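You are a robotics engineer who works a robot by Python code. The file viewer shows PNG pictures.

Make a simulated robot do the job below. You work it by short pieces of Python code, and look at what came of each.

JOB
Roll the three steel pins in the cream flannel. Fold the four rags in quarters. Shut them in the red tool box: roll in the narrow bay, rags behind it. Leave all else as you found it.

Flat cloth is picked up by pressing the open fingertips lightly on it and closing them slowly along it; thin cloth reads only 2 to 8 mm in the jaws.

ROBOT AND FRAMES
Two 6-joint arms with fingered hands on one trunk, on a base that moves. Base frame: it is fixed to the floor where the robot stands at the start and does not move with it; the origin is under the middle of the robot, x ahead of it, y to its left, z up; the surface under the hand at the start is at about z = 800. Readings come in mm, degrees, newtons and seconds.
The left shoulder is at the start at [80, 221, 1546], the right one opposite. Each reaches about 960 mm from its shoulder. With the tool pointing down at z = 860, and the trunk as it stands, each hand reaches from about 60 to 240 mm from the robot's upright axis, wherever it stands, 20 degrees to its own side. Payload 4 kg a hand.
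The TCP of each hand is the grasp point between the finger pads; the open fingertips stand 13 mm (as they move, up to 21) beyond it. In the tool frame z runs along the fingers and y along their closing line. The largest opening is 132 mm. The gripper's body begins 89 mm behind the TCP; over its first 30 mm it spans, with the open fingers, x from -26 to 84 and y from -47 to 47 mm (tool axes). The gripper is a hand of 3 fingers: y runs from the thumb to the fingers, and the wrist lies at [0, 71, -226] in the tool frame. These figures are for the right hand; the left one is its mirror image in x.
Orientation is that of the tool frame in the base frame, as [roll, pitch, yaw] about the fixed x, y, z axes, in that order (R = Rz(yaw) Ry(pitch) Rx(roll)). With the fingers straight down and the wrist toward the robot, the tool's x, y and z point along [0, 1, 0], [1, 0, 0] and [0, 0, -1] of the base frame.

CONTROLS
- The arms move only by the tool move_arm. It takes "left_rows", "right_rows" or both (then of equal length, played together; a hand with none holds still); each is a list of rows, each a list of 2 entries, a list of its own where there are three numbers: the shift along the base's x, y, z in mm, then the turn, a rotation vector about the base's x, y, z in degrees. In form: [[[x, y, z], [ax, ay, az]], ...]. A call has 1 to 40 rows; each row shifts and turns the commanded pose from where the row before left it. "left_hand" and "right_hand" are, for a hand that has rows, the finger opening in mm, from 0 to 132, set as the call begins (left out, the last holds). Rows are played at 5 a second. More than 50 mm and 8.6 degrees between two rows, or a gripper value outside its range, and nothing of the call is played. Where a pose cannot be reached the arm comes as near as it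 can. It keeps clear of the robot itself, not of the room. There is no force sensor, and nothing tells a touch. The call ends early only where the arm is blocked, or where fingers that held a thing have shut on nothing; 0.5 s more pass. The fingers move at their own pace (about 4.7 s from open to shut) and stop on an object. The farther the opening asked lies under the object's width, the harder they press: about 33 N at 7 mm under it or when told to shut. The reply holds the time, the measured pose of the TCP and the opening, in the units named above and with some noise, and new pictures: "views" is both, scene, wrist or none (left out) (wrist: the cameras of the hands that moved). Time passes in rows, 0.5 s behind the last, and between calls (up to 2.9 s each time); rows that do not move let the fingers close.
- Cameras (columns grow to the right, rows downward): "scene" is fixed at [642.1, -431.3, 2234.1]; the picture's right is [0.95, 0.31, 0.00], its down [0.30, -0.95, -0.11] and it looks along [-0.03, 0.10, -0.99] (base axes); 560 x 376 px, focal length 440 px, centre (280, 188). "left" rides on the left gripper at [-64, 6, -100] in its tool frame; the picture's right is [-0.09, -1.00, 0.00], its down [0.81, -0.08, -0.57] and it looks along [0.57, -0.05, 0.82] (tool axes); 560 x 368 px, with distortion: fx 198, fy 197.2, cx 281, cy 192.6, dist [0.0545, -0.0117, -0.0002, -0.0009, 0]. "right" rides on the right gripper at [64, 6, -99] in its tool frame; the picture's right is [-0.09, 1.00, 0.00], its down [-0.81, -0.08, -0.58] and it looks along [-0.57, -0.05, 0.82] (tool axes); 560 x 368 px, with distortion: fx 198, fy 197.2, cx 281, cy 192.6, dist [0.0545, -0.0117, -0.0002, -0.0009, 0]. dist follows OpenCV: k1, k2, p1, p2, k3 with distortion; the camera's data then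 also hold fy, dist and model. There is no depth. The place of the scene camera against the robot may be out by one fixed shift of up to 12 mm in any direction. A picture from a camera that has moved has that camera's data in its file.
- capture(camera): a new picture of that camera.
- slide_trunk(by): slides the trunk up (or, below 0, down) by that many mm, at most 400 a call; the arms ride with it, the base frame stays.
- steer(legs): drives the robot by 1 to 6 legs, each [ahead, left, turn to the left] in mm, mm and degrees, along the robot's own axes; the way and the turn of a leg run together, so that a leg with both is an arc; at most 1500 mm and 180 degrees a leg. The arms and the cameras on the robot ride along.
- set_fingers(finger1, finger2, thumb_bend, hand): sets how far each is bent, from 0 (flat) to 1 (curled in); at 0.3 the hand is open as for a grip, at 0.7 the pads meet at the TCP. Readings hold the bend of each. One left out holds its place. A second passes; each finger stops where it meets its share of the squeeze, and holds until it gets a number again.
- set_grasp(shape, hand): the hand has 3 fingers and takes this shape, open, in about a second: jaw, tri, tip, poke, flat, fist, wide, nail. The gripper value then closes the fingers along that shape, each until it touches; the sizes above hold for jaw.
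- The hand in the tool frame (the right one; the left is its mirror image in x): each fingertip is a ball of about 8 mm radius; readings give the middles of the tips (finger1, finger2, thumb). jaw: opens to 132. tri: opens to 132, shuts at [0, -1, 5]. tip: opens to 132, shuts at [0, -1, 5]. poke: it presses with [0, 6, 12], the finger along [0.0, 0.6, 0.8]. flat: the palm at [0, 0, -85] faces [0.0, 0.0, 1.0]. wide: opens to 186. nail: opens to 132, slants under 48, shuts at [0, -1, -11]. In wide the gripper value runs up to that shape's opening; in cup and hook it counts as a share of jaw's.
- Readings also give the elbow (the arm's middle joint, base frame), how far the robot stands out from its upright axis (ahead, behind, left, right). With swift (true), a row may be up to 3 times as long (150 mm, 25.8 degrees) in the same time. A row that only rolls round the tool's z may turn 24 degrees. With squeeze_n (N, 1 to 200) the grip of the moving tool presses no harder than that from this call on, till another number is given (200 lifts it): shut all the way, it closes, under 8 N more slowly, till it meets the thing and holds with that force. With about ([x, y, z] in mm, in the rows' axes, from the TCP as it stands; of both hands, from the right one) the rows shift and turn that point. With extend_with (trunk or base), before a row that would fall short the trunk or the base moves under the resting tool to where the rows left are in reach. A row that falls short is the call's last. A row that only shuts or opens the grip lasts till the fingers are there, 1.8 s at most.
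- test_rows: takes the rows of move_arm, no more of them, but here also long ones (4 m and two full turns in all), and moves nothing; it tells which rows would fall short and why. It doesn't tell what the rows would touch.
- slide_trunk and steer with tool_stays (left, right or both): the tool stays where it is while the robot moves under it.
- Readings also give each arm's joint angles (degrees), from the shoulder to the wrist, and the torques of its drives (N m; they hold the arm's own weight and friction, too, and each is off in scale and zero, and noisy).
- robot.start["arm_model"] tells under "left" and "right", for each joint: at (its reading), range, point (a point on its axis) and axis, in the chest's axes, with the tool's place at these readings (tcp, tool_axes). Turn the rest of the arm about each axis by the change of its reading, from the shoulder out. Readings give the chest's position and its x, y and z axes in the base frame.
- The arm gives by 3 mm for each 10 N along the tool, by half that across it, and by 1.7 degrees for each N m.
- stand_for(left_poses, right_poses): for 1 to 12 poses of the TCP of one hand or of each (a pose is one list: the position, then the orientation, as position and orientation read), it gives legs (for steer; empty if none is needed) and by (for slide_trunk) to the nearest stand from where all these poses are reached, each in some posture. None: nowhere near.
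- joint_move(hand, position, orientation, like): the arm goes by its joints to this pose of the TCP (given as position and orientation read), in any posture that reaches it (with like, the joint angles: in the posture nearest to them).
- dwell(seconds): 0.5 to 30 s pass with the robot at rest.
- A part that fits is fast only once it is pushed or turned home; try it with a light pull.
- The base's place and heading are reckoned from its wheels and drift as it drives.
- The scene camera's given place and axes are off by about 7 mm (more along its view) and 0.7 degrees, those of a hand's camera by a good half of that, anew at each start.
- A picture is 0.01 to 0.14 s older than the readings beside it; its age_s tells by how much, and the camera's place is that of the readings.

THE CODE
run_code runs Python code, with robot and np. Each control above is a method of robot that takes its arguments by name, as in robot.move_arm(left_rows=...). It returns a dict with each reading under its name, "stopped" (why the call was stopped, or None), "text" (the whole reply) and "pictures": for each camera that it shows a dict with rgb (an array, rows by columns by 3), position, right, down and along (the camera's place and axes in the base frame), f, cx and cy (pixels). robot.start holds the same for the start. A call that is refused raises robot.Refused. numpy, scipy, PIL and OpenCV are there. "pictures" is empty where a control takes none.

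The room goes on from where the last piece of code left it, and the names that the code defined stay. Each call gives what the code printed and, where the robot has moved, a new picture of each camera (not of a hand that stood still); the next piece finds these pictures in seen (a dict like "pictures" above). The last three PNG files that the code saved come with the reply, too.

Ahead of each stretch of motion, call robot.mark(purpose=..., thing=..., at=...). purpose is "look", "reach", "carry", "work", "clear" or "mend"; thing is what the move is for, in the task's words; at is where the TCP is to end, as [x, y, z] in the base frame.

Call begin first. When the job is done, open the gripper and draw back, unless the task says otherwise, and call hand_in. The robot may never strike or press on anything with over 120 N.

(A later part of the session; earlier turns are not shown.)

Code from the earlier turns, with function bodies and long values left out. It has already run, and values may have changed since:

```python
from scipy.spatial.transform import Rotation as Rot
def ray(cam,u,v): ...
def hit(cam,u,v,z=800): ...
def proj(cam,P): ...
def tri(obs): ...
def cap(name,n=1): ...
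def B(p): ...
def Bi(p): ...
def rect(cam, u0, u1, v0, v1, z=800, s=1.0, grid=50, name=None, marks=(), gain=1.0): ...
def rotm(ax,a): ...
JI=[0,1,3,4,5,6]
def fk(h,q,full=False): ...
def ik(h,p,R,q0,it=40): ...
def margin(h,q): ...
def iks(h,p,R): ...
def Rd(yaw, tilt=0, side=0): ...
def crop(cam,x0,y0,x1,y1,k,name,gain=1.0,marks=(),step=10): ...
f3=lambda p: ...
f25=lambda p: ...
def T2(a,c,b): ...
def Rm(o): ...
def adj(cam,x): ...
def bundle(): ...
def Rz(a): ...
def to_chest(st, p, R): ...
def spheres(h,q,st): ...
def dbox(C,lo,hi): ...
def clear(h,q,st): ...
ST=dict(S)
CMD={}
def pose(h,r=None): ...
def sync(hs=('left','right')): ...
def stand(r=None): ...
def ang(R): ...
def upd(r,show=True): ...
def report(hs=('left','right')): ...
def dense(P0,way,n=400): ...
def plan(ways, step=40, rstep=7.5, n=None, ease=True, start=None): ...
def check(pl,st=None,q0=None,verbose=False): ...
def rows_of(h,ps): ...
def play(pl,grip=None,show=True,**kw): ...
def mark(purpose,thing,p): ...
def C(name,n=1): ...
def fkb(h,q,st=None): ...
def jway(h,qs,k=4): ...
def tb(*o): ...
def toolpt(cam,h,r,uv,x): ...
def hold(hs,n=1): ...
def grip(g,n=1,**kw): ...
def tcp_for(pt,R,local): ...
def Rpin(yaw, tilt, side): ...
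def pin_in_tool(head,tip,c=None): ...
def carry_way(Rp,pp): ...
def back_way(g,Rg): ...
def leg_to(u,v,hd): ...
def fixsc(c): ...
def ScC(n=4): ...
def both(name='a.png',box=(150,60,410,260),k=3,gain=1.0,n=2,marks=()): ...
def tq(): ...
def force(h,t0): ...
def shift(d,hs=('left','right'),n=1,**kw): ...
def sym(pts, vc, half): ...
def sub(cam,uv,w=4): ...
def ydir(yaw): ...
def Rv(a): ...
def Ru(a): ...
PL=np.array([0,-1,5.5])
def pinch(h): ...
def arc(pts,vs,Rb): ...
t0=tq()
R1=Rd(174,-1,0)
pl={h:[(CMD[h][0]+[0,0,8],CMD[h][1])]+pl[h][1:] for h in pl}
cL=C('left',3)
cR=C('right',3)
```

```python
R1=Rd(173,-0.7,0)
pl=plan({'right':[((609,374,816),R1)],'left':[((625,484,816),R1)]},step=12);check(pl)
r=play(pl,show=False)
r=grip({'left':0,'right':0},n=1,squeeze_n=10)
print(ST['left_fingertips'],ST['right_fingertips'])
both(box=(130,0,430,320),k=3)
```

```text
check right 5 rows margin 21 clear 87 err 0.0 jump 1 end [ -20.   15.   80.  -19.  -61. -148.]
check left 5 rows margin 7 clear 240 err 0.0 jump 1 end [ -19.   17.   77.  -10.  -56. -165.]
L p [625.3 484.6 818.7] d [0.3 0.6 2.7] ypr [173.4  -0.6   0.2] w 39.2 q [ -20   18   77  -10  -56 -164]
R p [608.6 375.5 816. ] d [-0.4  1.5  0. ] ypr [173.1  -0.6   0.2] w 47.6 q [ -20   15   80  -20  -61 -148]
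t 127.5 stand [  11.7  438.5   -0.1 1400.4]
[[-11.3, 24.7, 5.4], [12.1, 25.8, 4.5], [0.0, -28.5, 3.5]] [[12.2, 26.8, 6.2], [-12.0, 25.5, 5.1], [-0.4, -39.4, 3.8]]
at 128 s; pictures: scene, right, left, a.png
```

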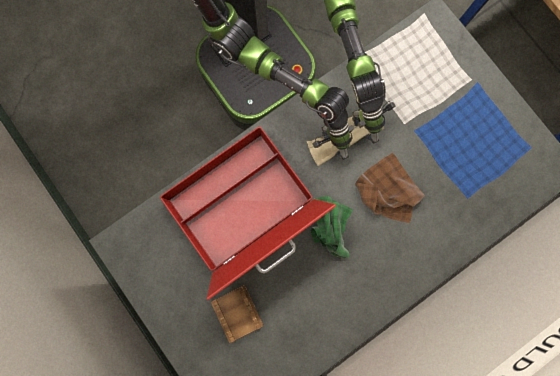

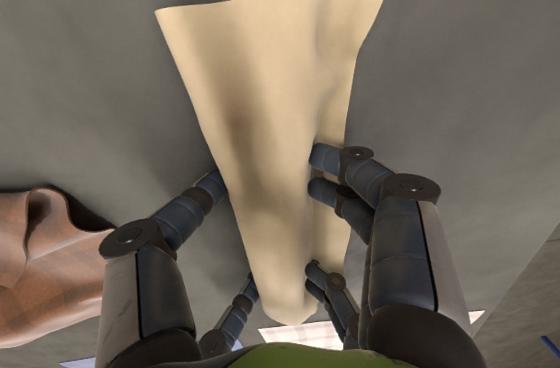

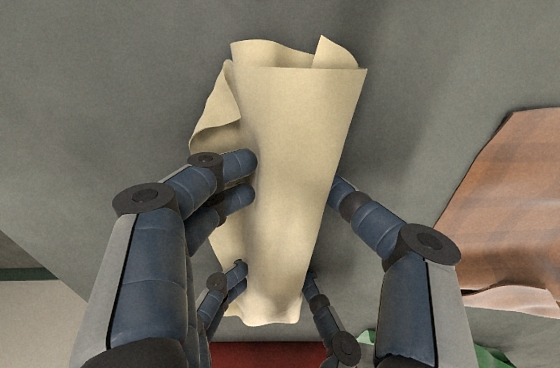

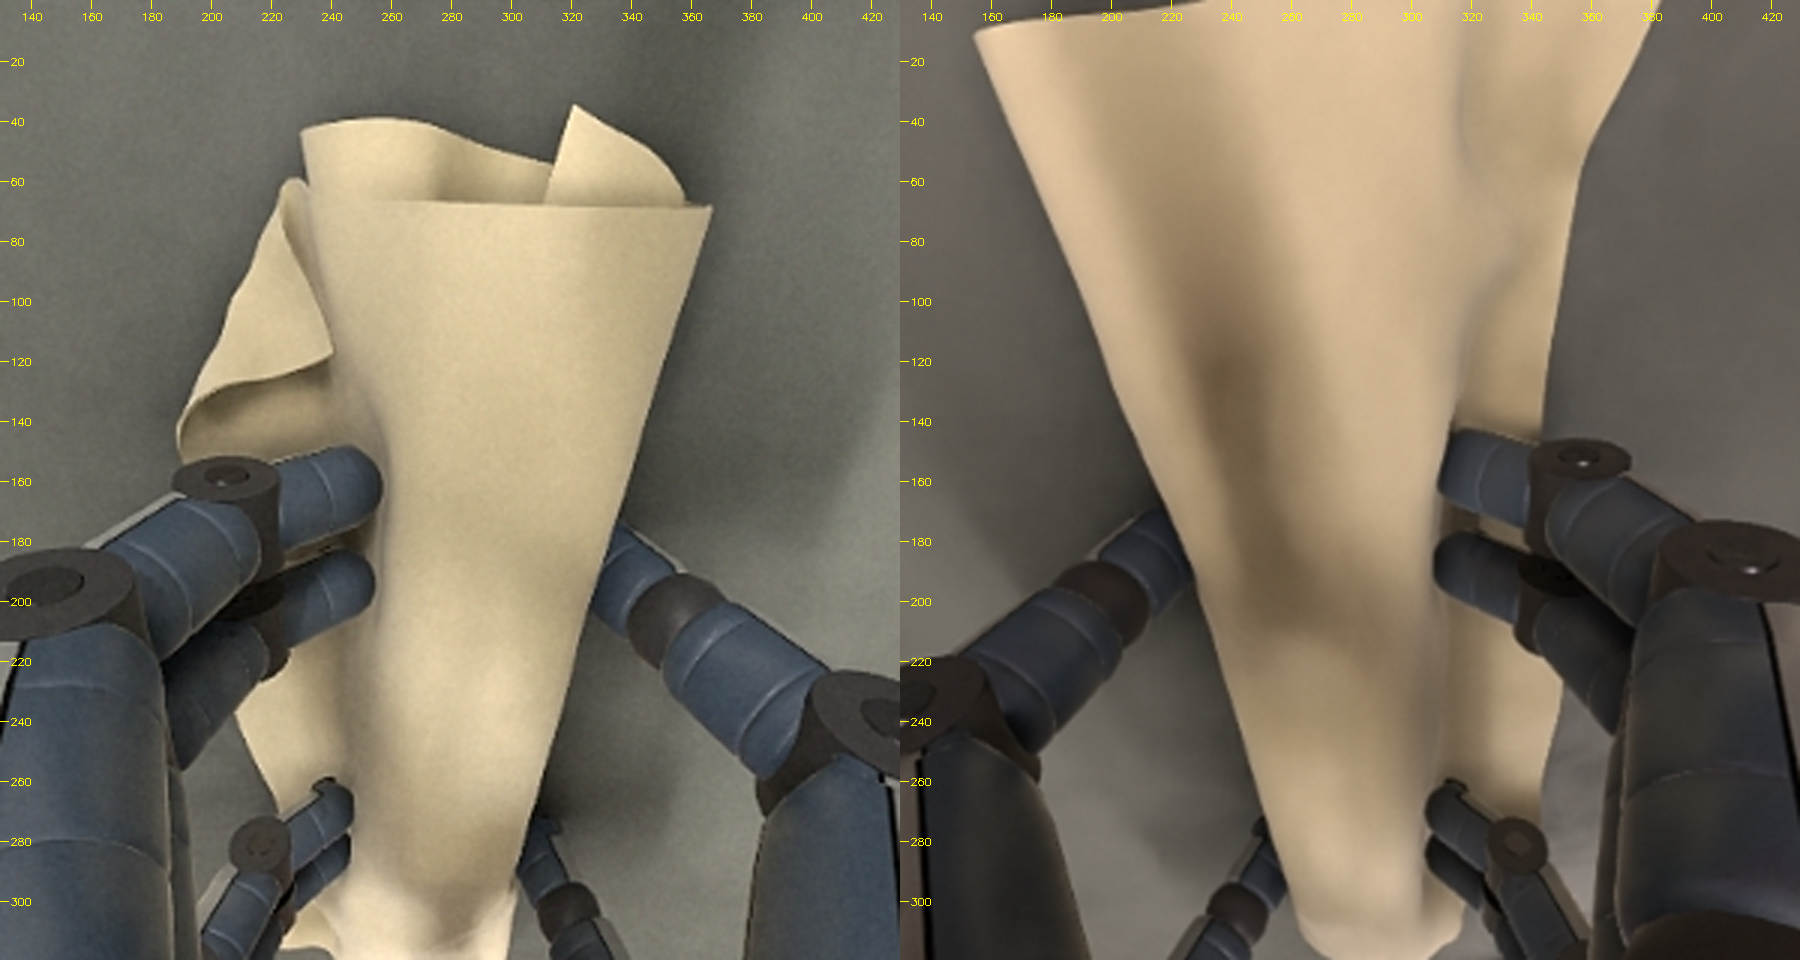

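```python
mark('work','turn the tail under the flannel roll',(590,374,817))
cen={h:pinch(h) for h in CMD}
def rollpose(du,dz,phi):
    return {h:(tcp_for(cen[h]+[du,0,dz],R1@Rot.from_euler('x',phi,degrees=True).as_matrix(),PL),R1@Rot.from_euler('x',phi,degrees=True).as_matrix()) for h in cen}
def rollway(L):
    P=[rollpose(*l) for l in L];return {h:[p[h] for p in P] for h in cen}
pl=plan(rollway([(0,12,0),(8,30,8),(15,44,20)]),step=9,rstep=4);check(pl)
r=play(pl)
both(box=(130,0,430,320),k=3)
```

```text
check left 9 rows margin 7 clear 241 err 0.0 jump 3 end [ -21.    8.   91.  -18.  -42. -159.]
check right 9 rows margin 23 clear 88 err 0.0 jump 3 end [ -24.    7.   92.  -36.  -50. -138.]
STOPPED: stopped in row 7 (left hand): the held thing left the tool; the commanded pose is now the measured one
time_s: 129.8
left_position: [798.8, 3.7, 851.8]
left_orientation: [-168.0, 0.1, -134.1]
left_width: 12.2
left_shape: jaw
left_bend: [0.67, 0.66, 0.65]
left_fingertips: [[-12.2, 12.5, 4.9], [12.3, 13.8, 5.1], [-0.4, -16.9, 4.3]]
left_joint angles: [-20.6, 11.6, 0.0, 87.8, -14.3, -49.0, -162.1]
left_joint torques: [-1.53, 8.85, -0.56, 10.37, -0.3, 0.5, -0.23]
left_elbow: [530.0, 376.0, 1041.0]
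right_position: [719.7, -73.6, 851.3]
right_orientation: [-167.9, 0.1, -134.1]
right_width: 13.6
right_shape: jaw
right_bend: [0.69, 0.69, 0.63]
right_fingertips: [[11.8, 8.4, 5.1], [-11.6, 11.9, 4.7], [0
L p [634.9 484.8 851.8] d [0. 0. 0.] ypr [173.   12.   -0.1] w 12.2 q [ -21   12   88  -14  -49 -162]
R p [618.4 375.4 851.3] d [0. 0. 0.] ypr [173.   12.1  -0.1] w 13.6 q [ -23   10   90  -28  -55 -143]
t 129.8 stand [  11.7  438.5   -0.1 1400.4]
at 130 s; pictures: scene, right, left, a.png
```

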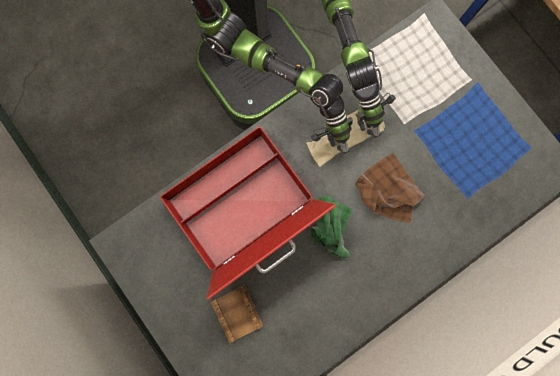

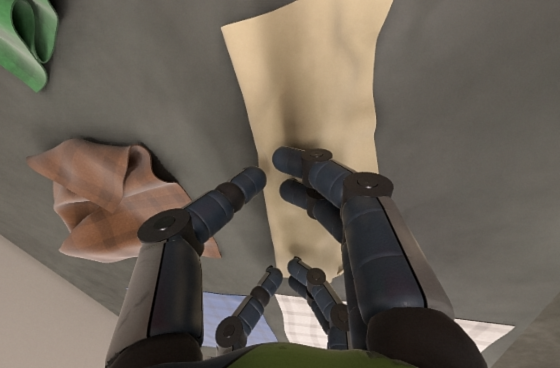

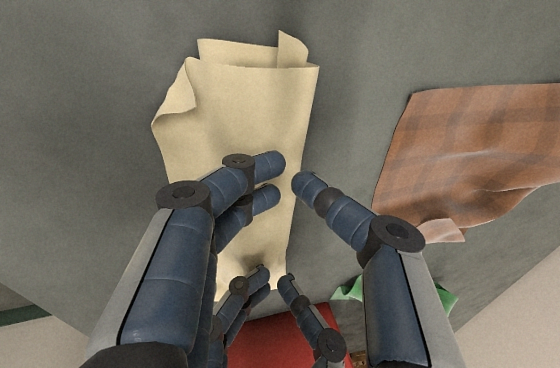

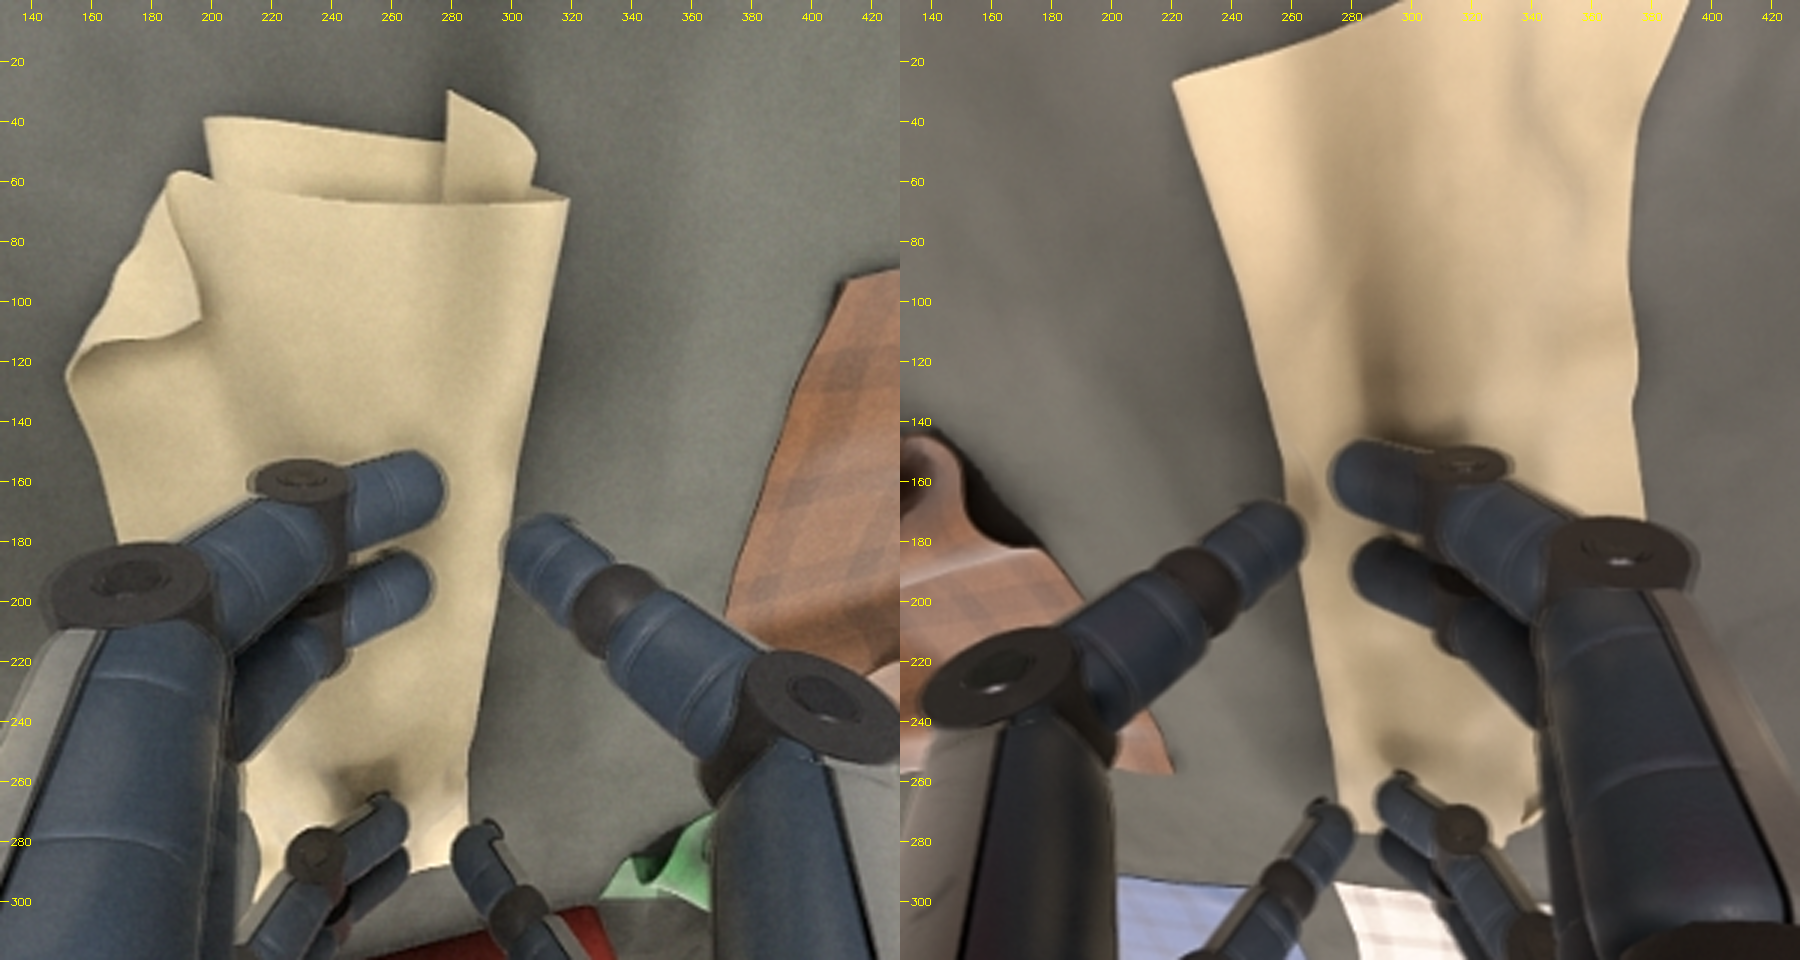

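```python
mark('mend','flannel roll, by its ends',(603,320,814))
RR=Rd(170,-0.6,0);RL=Rd(184,-0.6,0)
pl=plan({'right':[((603,320,850),RR)],'left':[((628,527,850),RL)]},step=12,n=10);check(pl)
r=play(pl,grip={'left':76,'right':76})
r=robot.capture(camera='scene');upd(r,False) if 'left_position' in r else None
cL=C('left',3);cR=C('right',3)
rect(cR,520,700,270,580,z=810,s=3,name='a.png');rect(cL,520,700,270,580,z=810,s=3,name='b.png');
both(box=(130,40,430,320),k=3,name='c.png')
```

```text
check right 10 rows margin 19 clear 56 err 0.0 jump 2 end [ -15.   12.   90.  -17.  -66. -153.]
check left 10 rows margin 10 clear 253 err 0.0 jump 2 end [ -16.   16.   84.  -14.  -63. -158.]
R p [603.7 320.5 849.5] d [ 0.7  0.5 -0.5] ypr [170.   -0.4   0.1] w 75.2 q [ -15   12   90  -17  -66 -153]
L p [628.9 526.9 849.4] d [ 0.9 -0.1 -0.6] ypr [-175.9   -0.6    0. ] w 76.6 q [ -16   17   84  -14  -64 -158]
t 132.6 stand [  11.7  438.5   -0.1 1400.4]
at 133 s; pictures: scene, right, left, a.png, b.png, c.png
```

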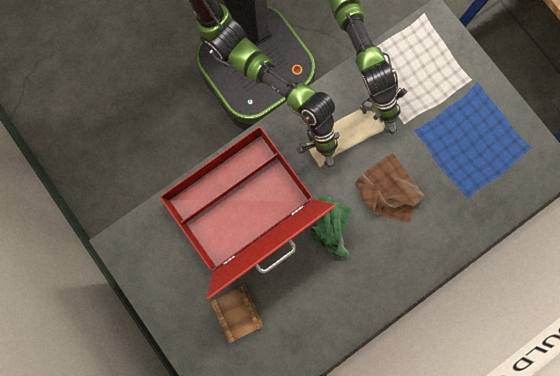

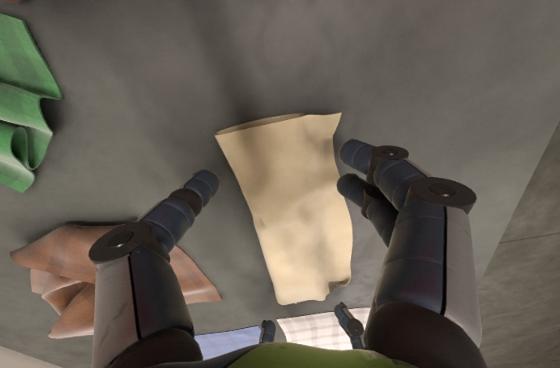

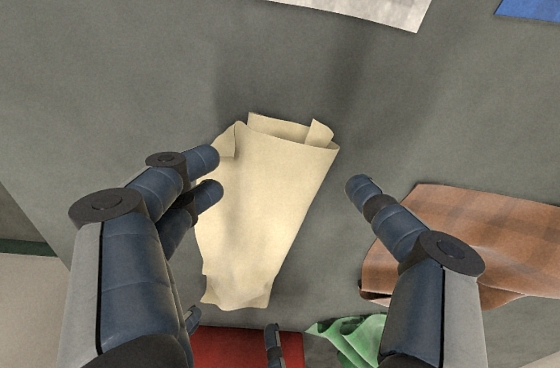

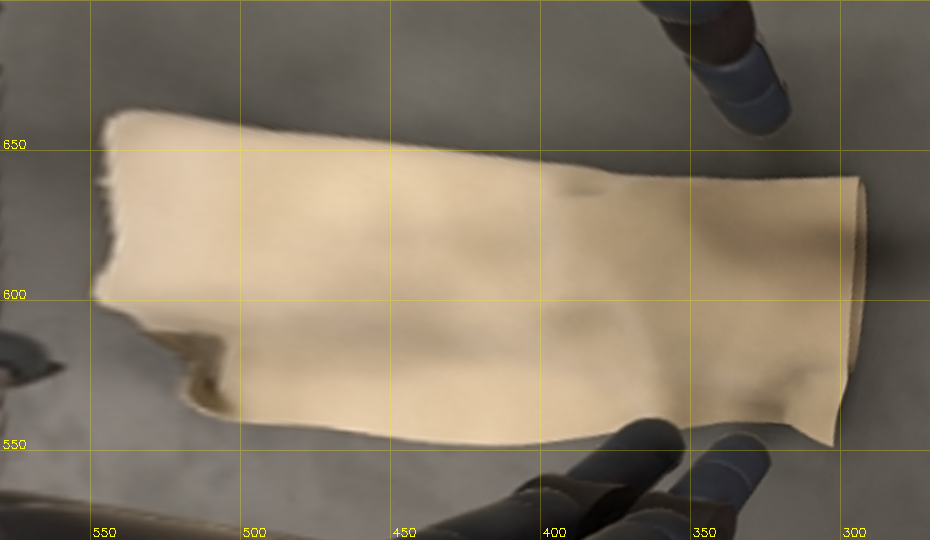

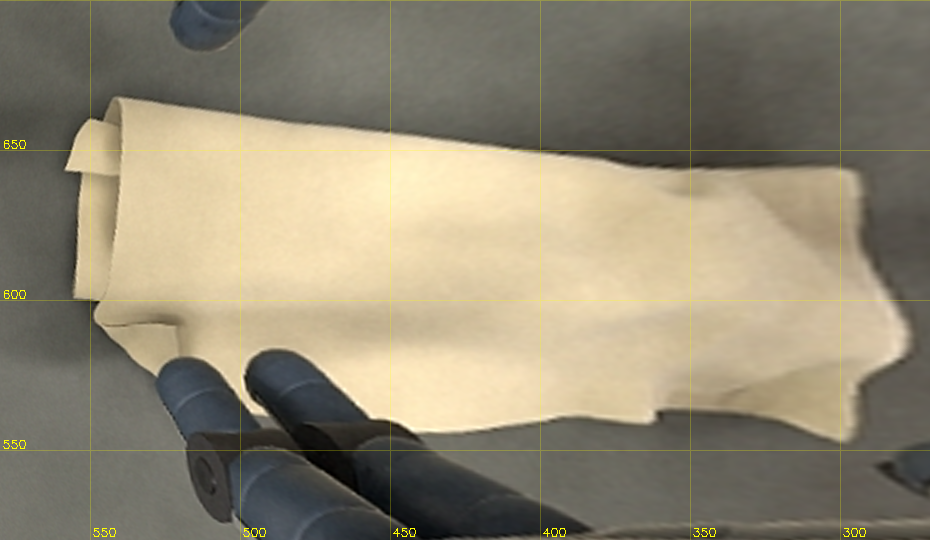

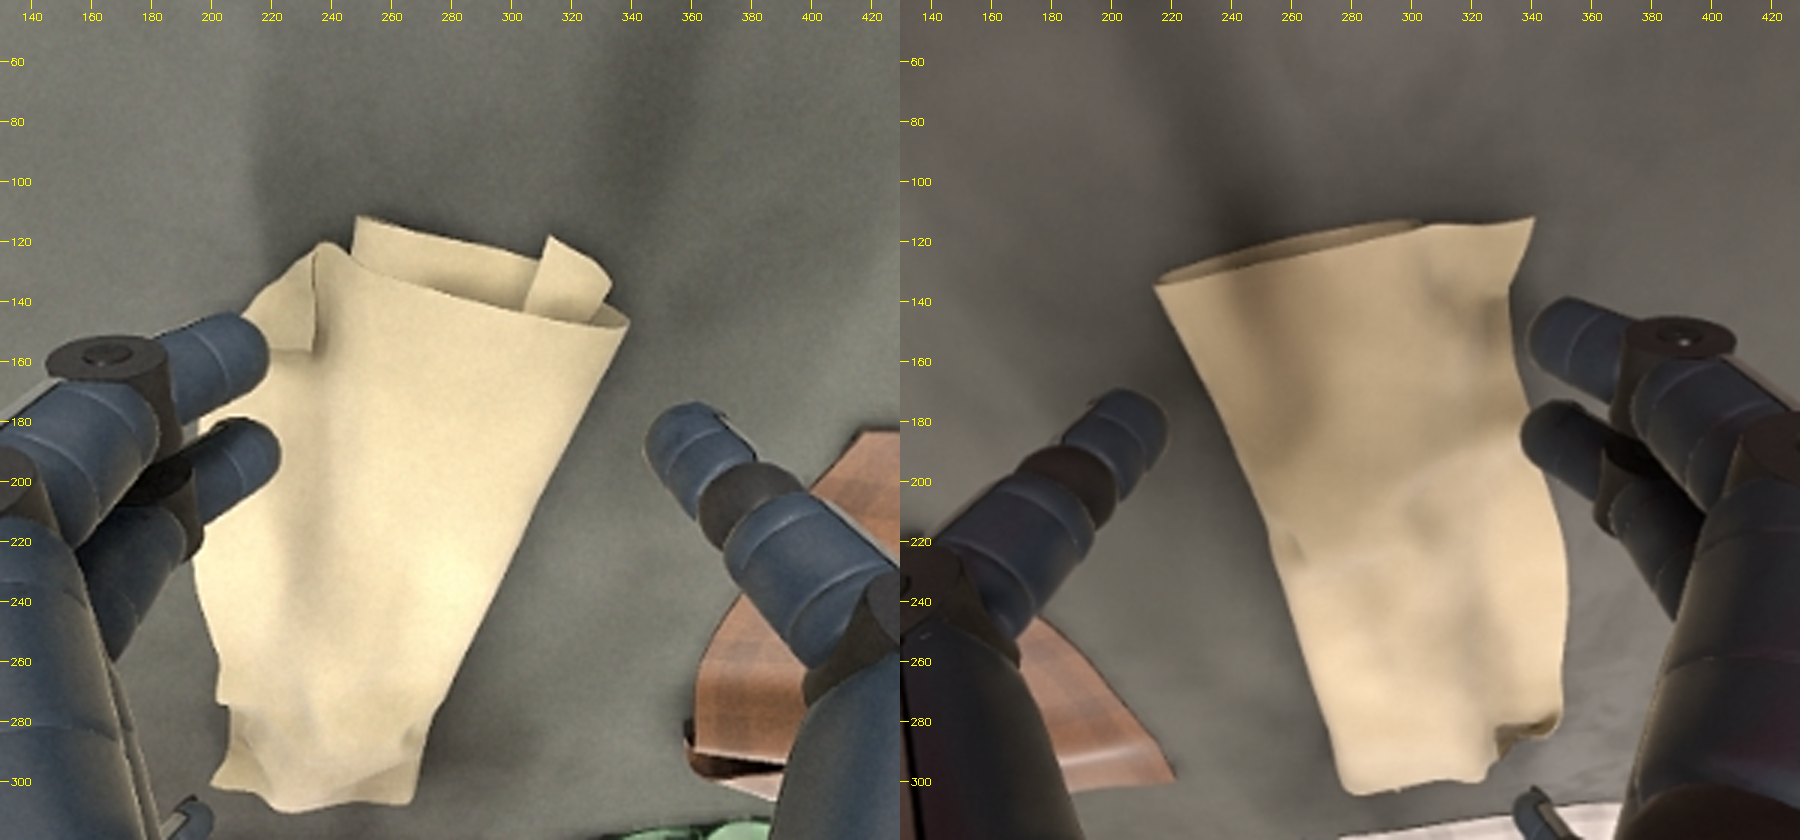

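```python
RR=Rd(173,-0.6,0);RL=Rd(179,-0.6,0)
pl=plan({'right':[((606,320,813.8),RR)],'left':[((634,528,813.8),RL)]},step=13);check(pl)
r=play(pl,grip={'left':81,'right':81},show=False)
r=play(hold(('left','right'),18),grip={'left':0,'right':0},squeeze_n=35)
print(ST['left_fingertips'],ST['right_fingertips'])
both(box=(150,70,410,320),k=3)
rect(ScC(4),500,750,250,600,z=812,s=3,name='b.png');
```

```text
check right 5 rows margin 17 clear 34 err 0.0 jump 2 end [ -14.   12.   84.  -15.  -59. -155.]
check left 5 rows margin 9 clear 283 err 0.0 jump 2 end [ -15.   17.   77.  -11.  -56. -163.]
L p [633.9 527.3 815.1] d [-0.1 -0.7  1.3] ypr [179.   -0.8   0.2] w 0.0 q [ -15   17   77  -11  -56 -163]
R p [606.1 320.9 814.6] d [0.1 0.9 0.8] ypr [173.1  -0.7   0.1] w 0.0 q [ -14   12   84  -15  -60 -156]
t 141.3 stand [  11.7  438.5   -0.1 1400.4]
[[-12.4, 5.6, 5.9], [12.6, 6.1, 5.0], [-0.2, -8.0, 4.1]] [[11.4, 1.4, 4.6], [-11.9, 3.5, 5.6], [-0.3, -8.9, 3.0]]
at 143 s; pictures: scene, right, left, a.png, b.png
```

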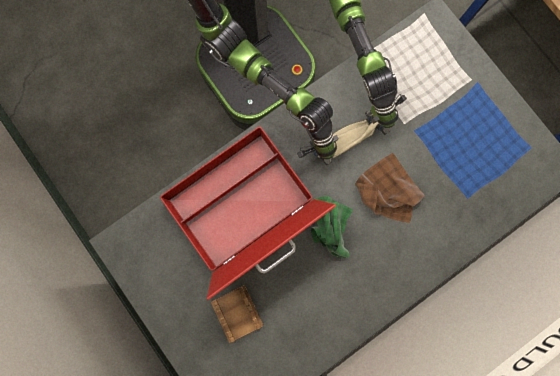

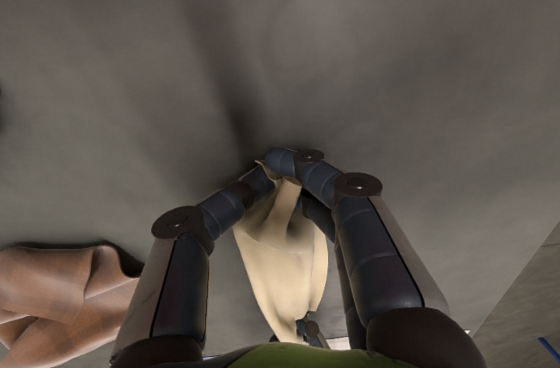

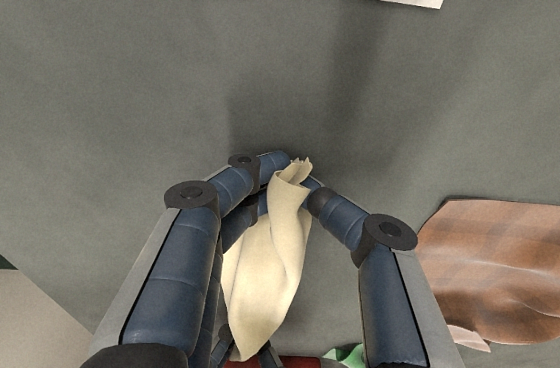

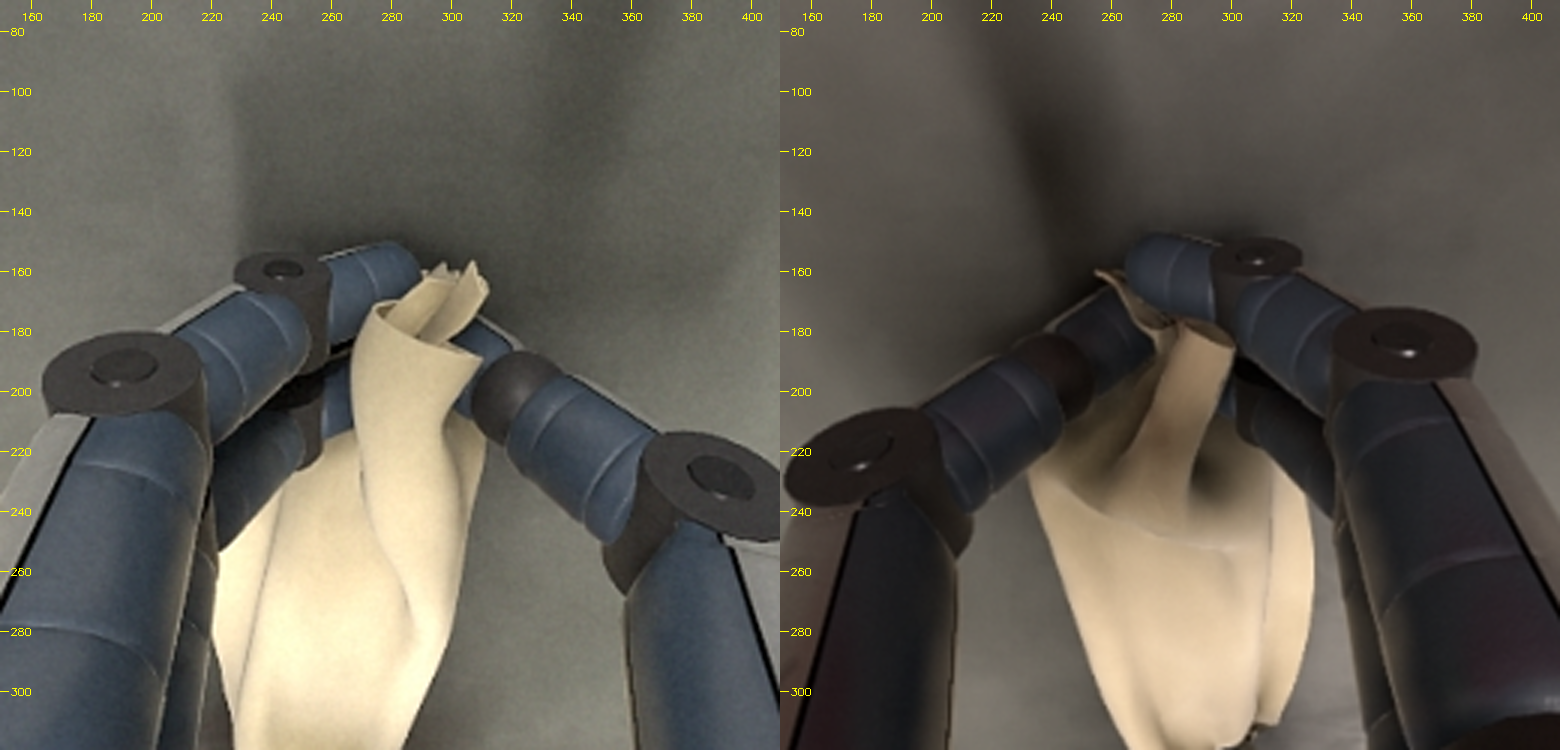

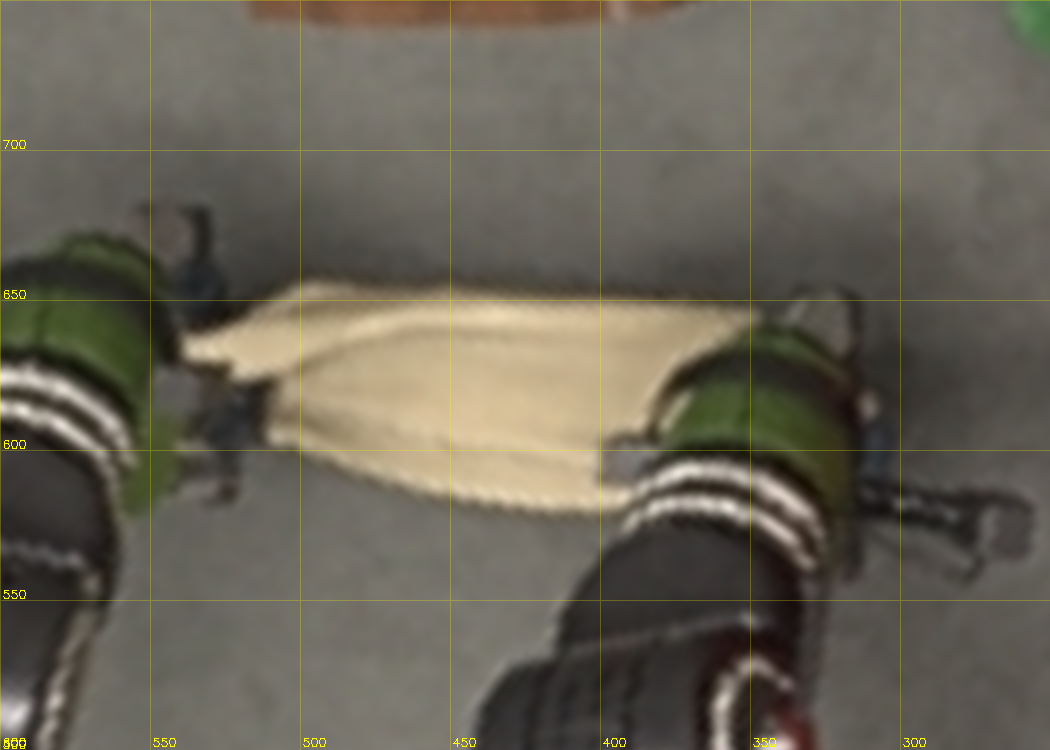

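```python
mark('work','flannel roll',(610,320,850))
R0=Rd(180,0,0)
pl=plan({'right':[((607,320,826),Rd(174,0,0)),((610,320,850),Rd(178,0,0))],'left':[((631,528,826),Rd(180,0,0)),((614,529,850),Rd(182,0,0))]},step=7);check(pl)
r=play(pl)
print(ST['left_fingertips'],ST['right_fingertips'])
both(box=(150,70,410,340),k=3)
rect(ScC(4),500,750,250,600,z=835,s=3,name='b.png');
```

```text
check right 8 rows margin 9 clear 35 err 0.0 jump 1 end [ -14.   12.   89.  -11.  -63. -163.]
check left 8 rows margin 9 clear 284 err 0.0 jump 2 end [ -16.   14.   87.  -13.  -63. -160.]
R p [611.  320.4 848.4] d [ 1.   0.4 -1.6] ypr [178.1   0.    0.2] w 0.0 q [ -13   12   90  -11  -63 -163]
L p [614.3 528.6 848.5] d [ 0.3 -0.4 -1.5] ypr [-178.1   -0.2   -0.2] w 0.0 q [ -16   14   88  -13  -64 -160]
t 144.9 stand [  11.7  438.5   -0.1 1400.5]
[[-12.4, 5.6, 5.9], [12.6, 6.1, 5.0], [-0.7, -8.0, 3.3]] [[11.4, 1.4, 4.6], [-11.9, 3.5, 5.6], [-0.3, -8.9, 3.0]]
at 145 s; pictures: scene, right, left, a.png, b.png
```

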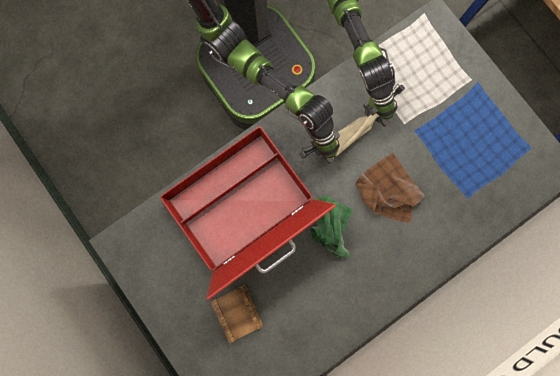

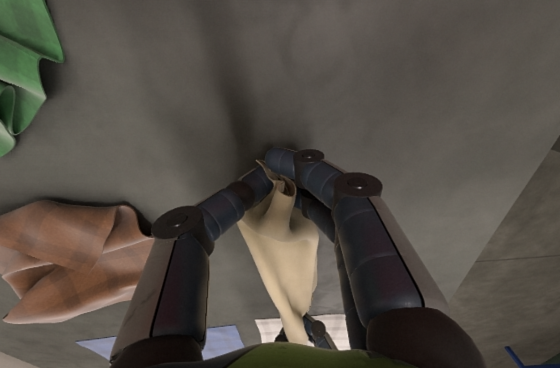

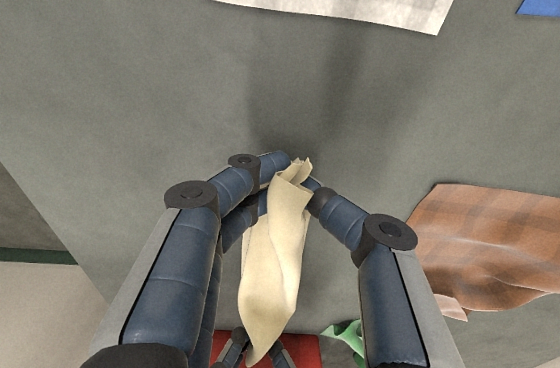

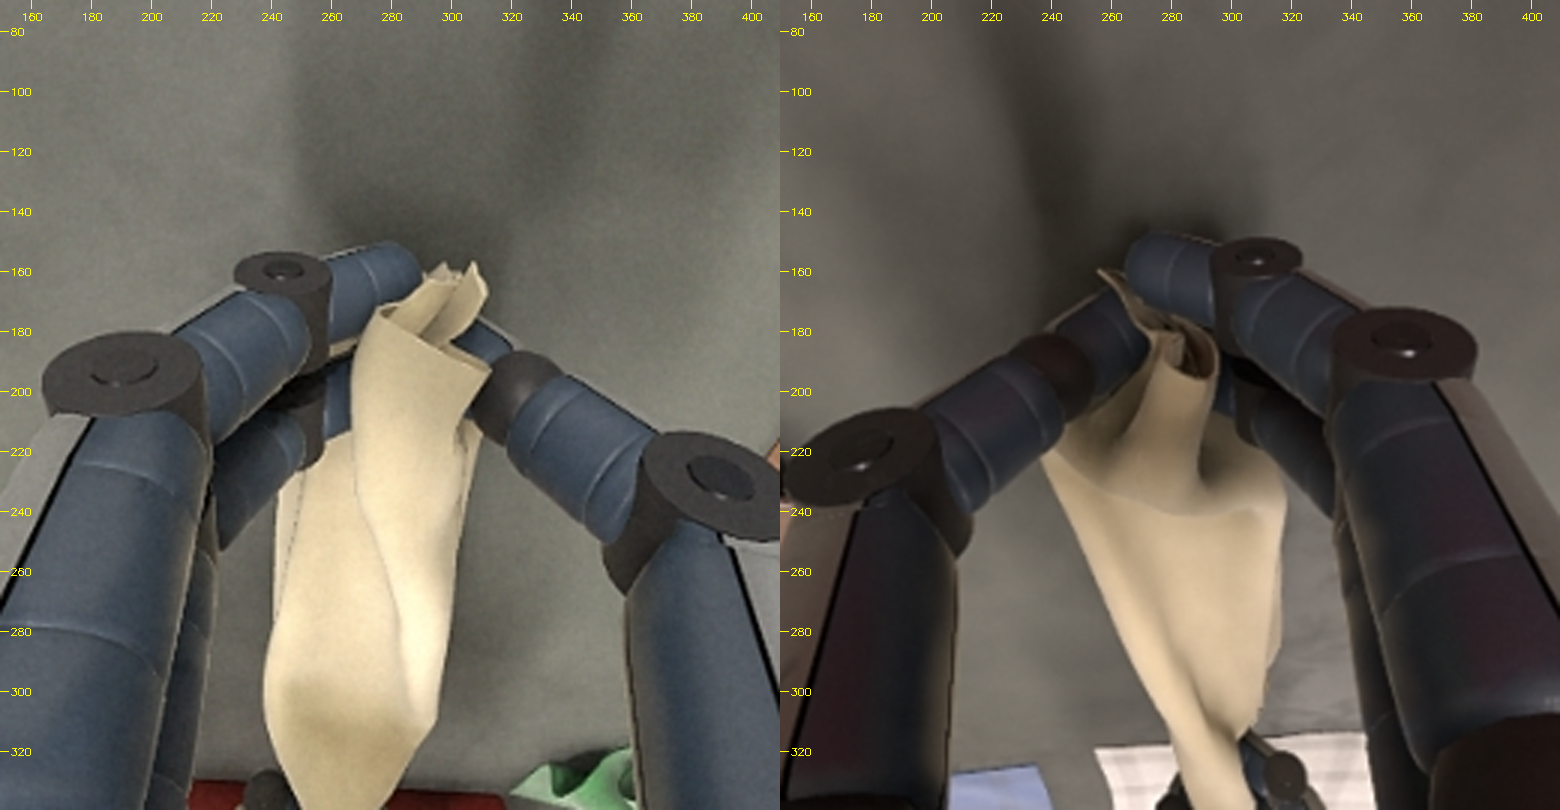

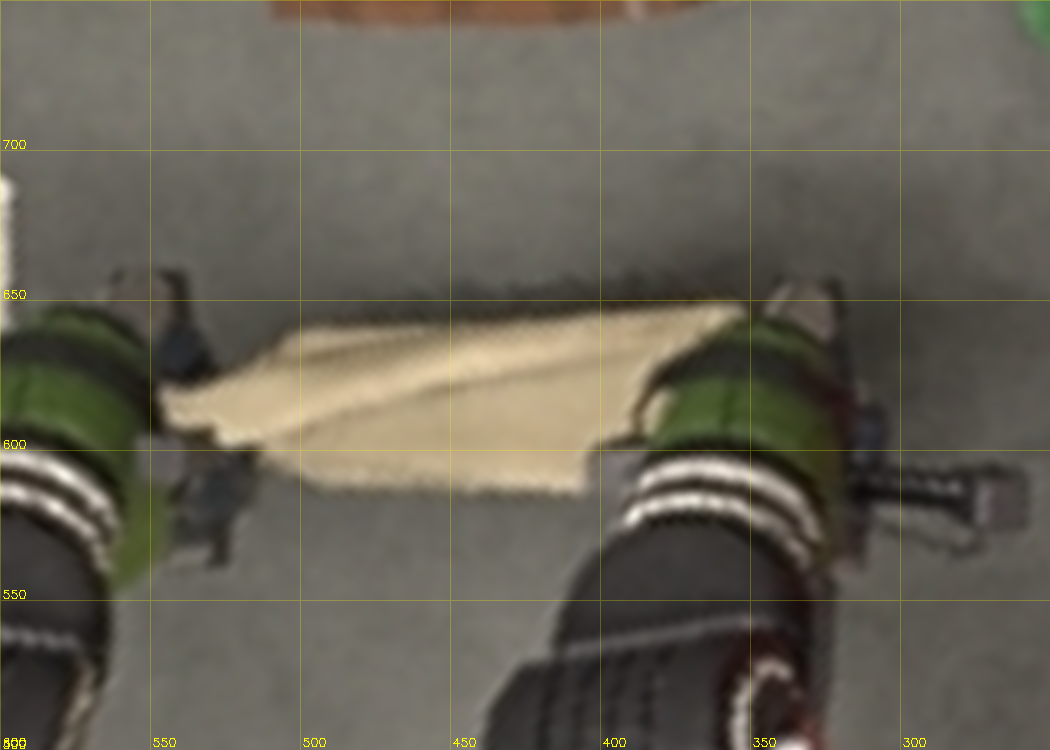

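```python
def rollR(tw,lean,phi=0):
    return {'right':Rv(phi)@Ru(lean)@Rd(180-tw),'left':Rv(phi)@Ru(-lean)@Rd(-180+tw)}
def rollW(L):
    W={'right':[],'left':[]}
    for u,v,z,half,tw,lean,phi in L:
        R=rollR(tw,lean,phi)
        for h,s in (('right',-1),('left',1)): W[h].append((tcp_for((u,v+s*half,z),R[h],PL),R[h]))
    return W
for u0,v0 in [(11,438),(11,300),(11,200),(11,100),(60,200),(11,30)]:
    st=(u0,v0,0,1400);s=''
    for pose_ in [(490,11,960,95,70,12,0),(490,11,825,95,70,12,0),(475,11,825,95,70,12,-15)]:
        W=rollW([pose_])
        for h in W:
            q,e=ik(h,*to_chest(st,*W[h][0]),[-20,15,0,90,-40,-70,-100]);s+=' '+h[0]+str(q[JI].round().astype(int))+'e%d'%e
    print(st[:2],s)
```

```text
(11, 438)  r[  37   18  102  -12  -94 -149]e0 l[ -57   58   32  -26 -104  -55]e0 r[  37   13   86  -13  -74 -145]e0 l[-57  63   2 -24 -81 -45]e47 r[  34   20   77  -22  -83 -146]e0 l[-53  63   2 -13 -87 -55]e72
(11, 300)  r[  21    9  115  -19 -102 -137]e0 l[ -49   33   78  -31 -115  -73]e30 r[  21    3   99  -19  -81 -130]e0 l[ -49   31   59  -27 -101  -62]e0 r[  19   10   90  -24  -92 -134]e0 l[ -46   39   45  -17 -103  -68]e0
(11, 200)  r[   7    6  120  -25 -107 -127]e0 l[ -42   23   96  -33 -115  -84]e44 r[   7   -1  103  -24  -86 -117]e0 l[ -42   18   79  -29 -104  -72]e0 r[   6    7   95  -26  -99 -122]e0 l[ -38   25   69  -21 -110  -78]e0
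(11, 100)  r[  -9    6  119  -30 -113 -115]e0 l[ -32   15  108  -34 -115  -95]e36 r[  -9    0  103  -27  -93 -104]e0 l[ -32    9   92  -30 -102  -83]e0 r[  -8    7   94  -26 -104 -110]e0 l[ -29   15   83  -23 -111  -89]e0
(60, 200)  r[   8   -1  128  -25 -108 -128]e0 l[ -46   18  104  -35 -115  -83]e74 r[   8   -8  111  -24  -86 -118]e0 l[ -46   13   87  -29 -108  -70]e0 r[   7   -1  103  -26  -99 -124]e0 l[ -42   18   79  -20 -114  -76]e0
(11, 30)  r[ -19    8  116  -32 -115 -107]e8 l[ -23   10  114  -33 -115 -103]e19 r[-19   2 100 -29 -97 -95]e0 l[-23   4  98 -29 -99 -91]e0 r[ -17    9   92  -25 -108 -102]e0 l[ -21   11   89  -25 -109  -98]e0
at 145 s; pictures: none, as the robot has not moved
```

```python
st=(11,218,0,1515)
start={h:(CMD[h][0]+[0,-220,115],CMD[h][1]) for h in CMD}
L=[(540,100,955,101,35,7,4),(492,11,940,97,66,12,4)]
pl=plan(rollW(L),step=30,rstep=6,start=start);qq=check(pl,st)
pl2=plan(rollW([(492,11,860,96,68,12,0),(478,11,826,95,68,12,-12)]),start={h:pl[h][-1] for h in pl},step=15);check(pl2,st,qq)
mark('carry','flannel roll to the narrow bay',(480,-84,830))
r=upd(robot.slide_trunk(by=115),False)
r=upd(robot.steer(legs=[[0,-220,0]]),False);sync()
pl=plan(rollW(L),step=30,rstep=6);check(pl)
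print(robot.test_rows(left_rows=rows_of('left',pl['left']),right_rows=rows_of('right',pl['right']))['text'][:100])
r=play(pl)
print(ST['left_fingertips'],ST['right_fingertips'])
both(box=(60,20,500,340),k=2)
rect(ScC(4),380,750,-220,260,z=896,s=2.4,name='b.png');
```

```text
check right 13 rows margin 11 clear 42 err 0.0 jump 4 end [  10.   -3.  106.  -21.  -79. -122.]
check left 13 rows margin 15 clear 42 err 0.0 jump 9 end [ -44.   18.   80.  -32. -100.  -72.]
check right 10 rows margin 37 clear -28 err 0.0 jump 5 end [   9.    6.   76.  -25.  -77. -117.]
check left 10 rows margin 16 clear -28 err 0.0 jump 7 end [-40.  31.  39. -21. -86. -68.]
check right 13 rows margin 11 clear 42 err 0.0 jump 4 end [  11.   -3.  106.  -21.  -79. -122.]
check left 13 rows margin 15 clear 42 err 0.0 jump 9 end [ -45.   18.   79.  -32. -100.  -72.]
every row is in reach
left fingertips at the last pose, as now bent (base frame): [[446.0, -203.0, 9
R p [490.6 -86.6 944.9] d [-0.6 -0.3 -0.6] ypr [114.1  -9.4  -8.7] w 0.0 q [  11   -4  106  -20  -78 -123]
L p [491.1 107.  944.7] d [-0.1 -1.3 -0.8] ypr [-114.3   -9.3    8.5] w 0.0 q [ -45   18   80  -32 -100  -72]
t 164.8 stand [  11.1  218.5    0.4 1515.1]
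[[-12.0, 5.5, 5.3], [12.3, 7.0, 5.4], [-0.7, -8.0, 3.3]] [[11.4, 1.4, 4.6], [-11.8, 5.8, 6.7], [-0.3, -8.9, 3.0]]
at 166 s; pictures: scene, right, left, a.png, b.png
```

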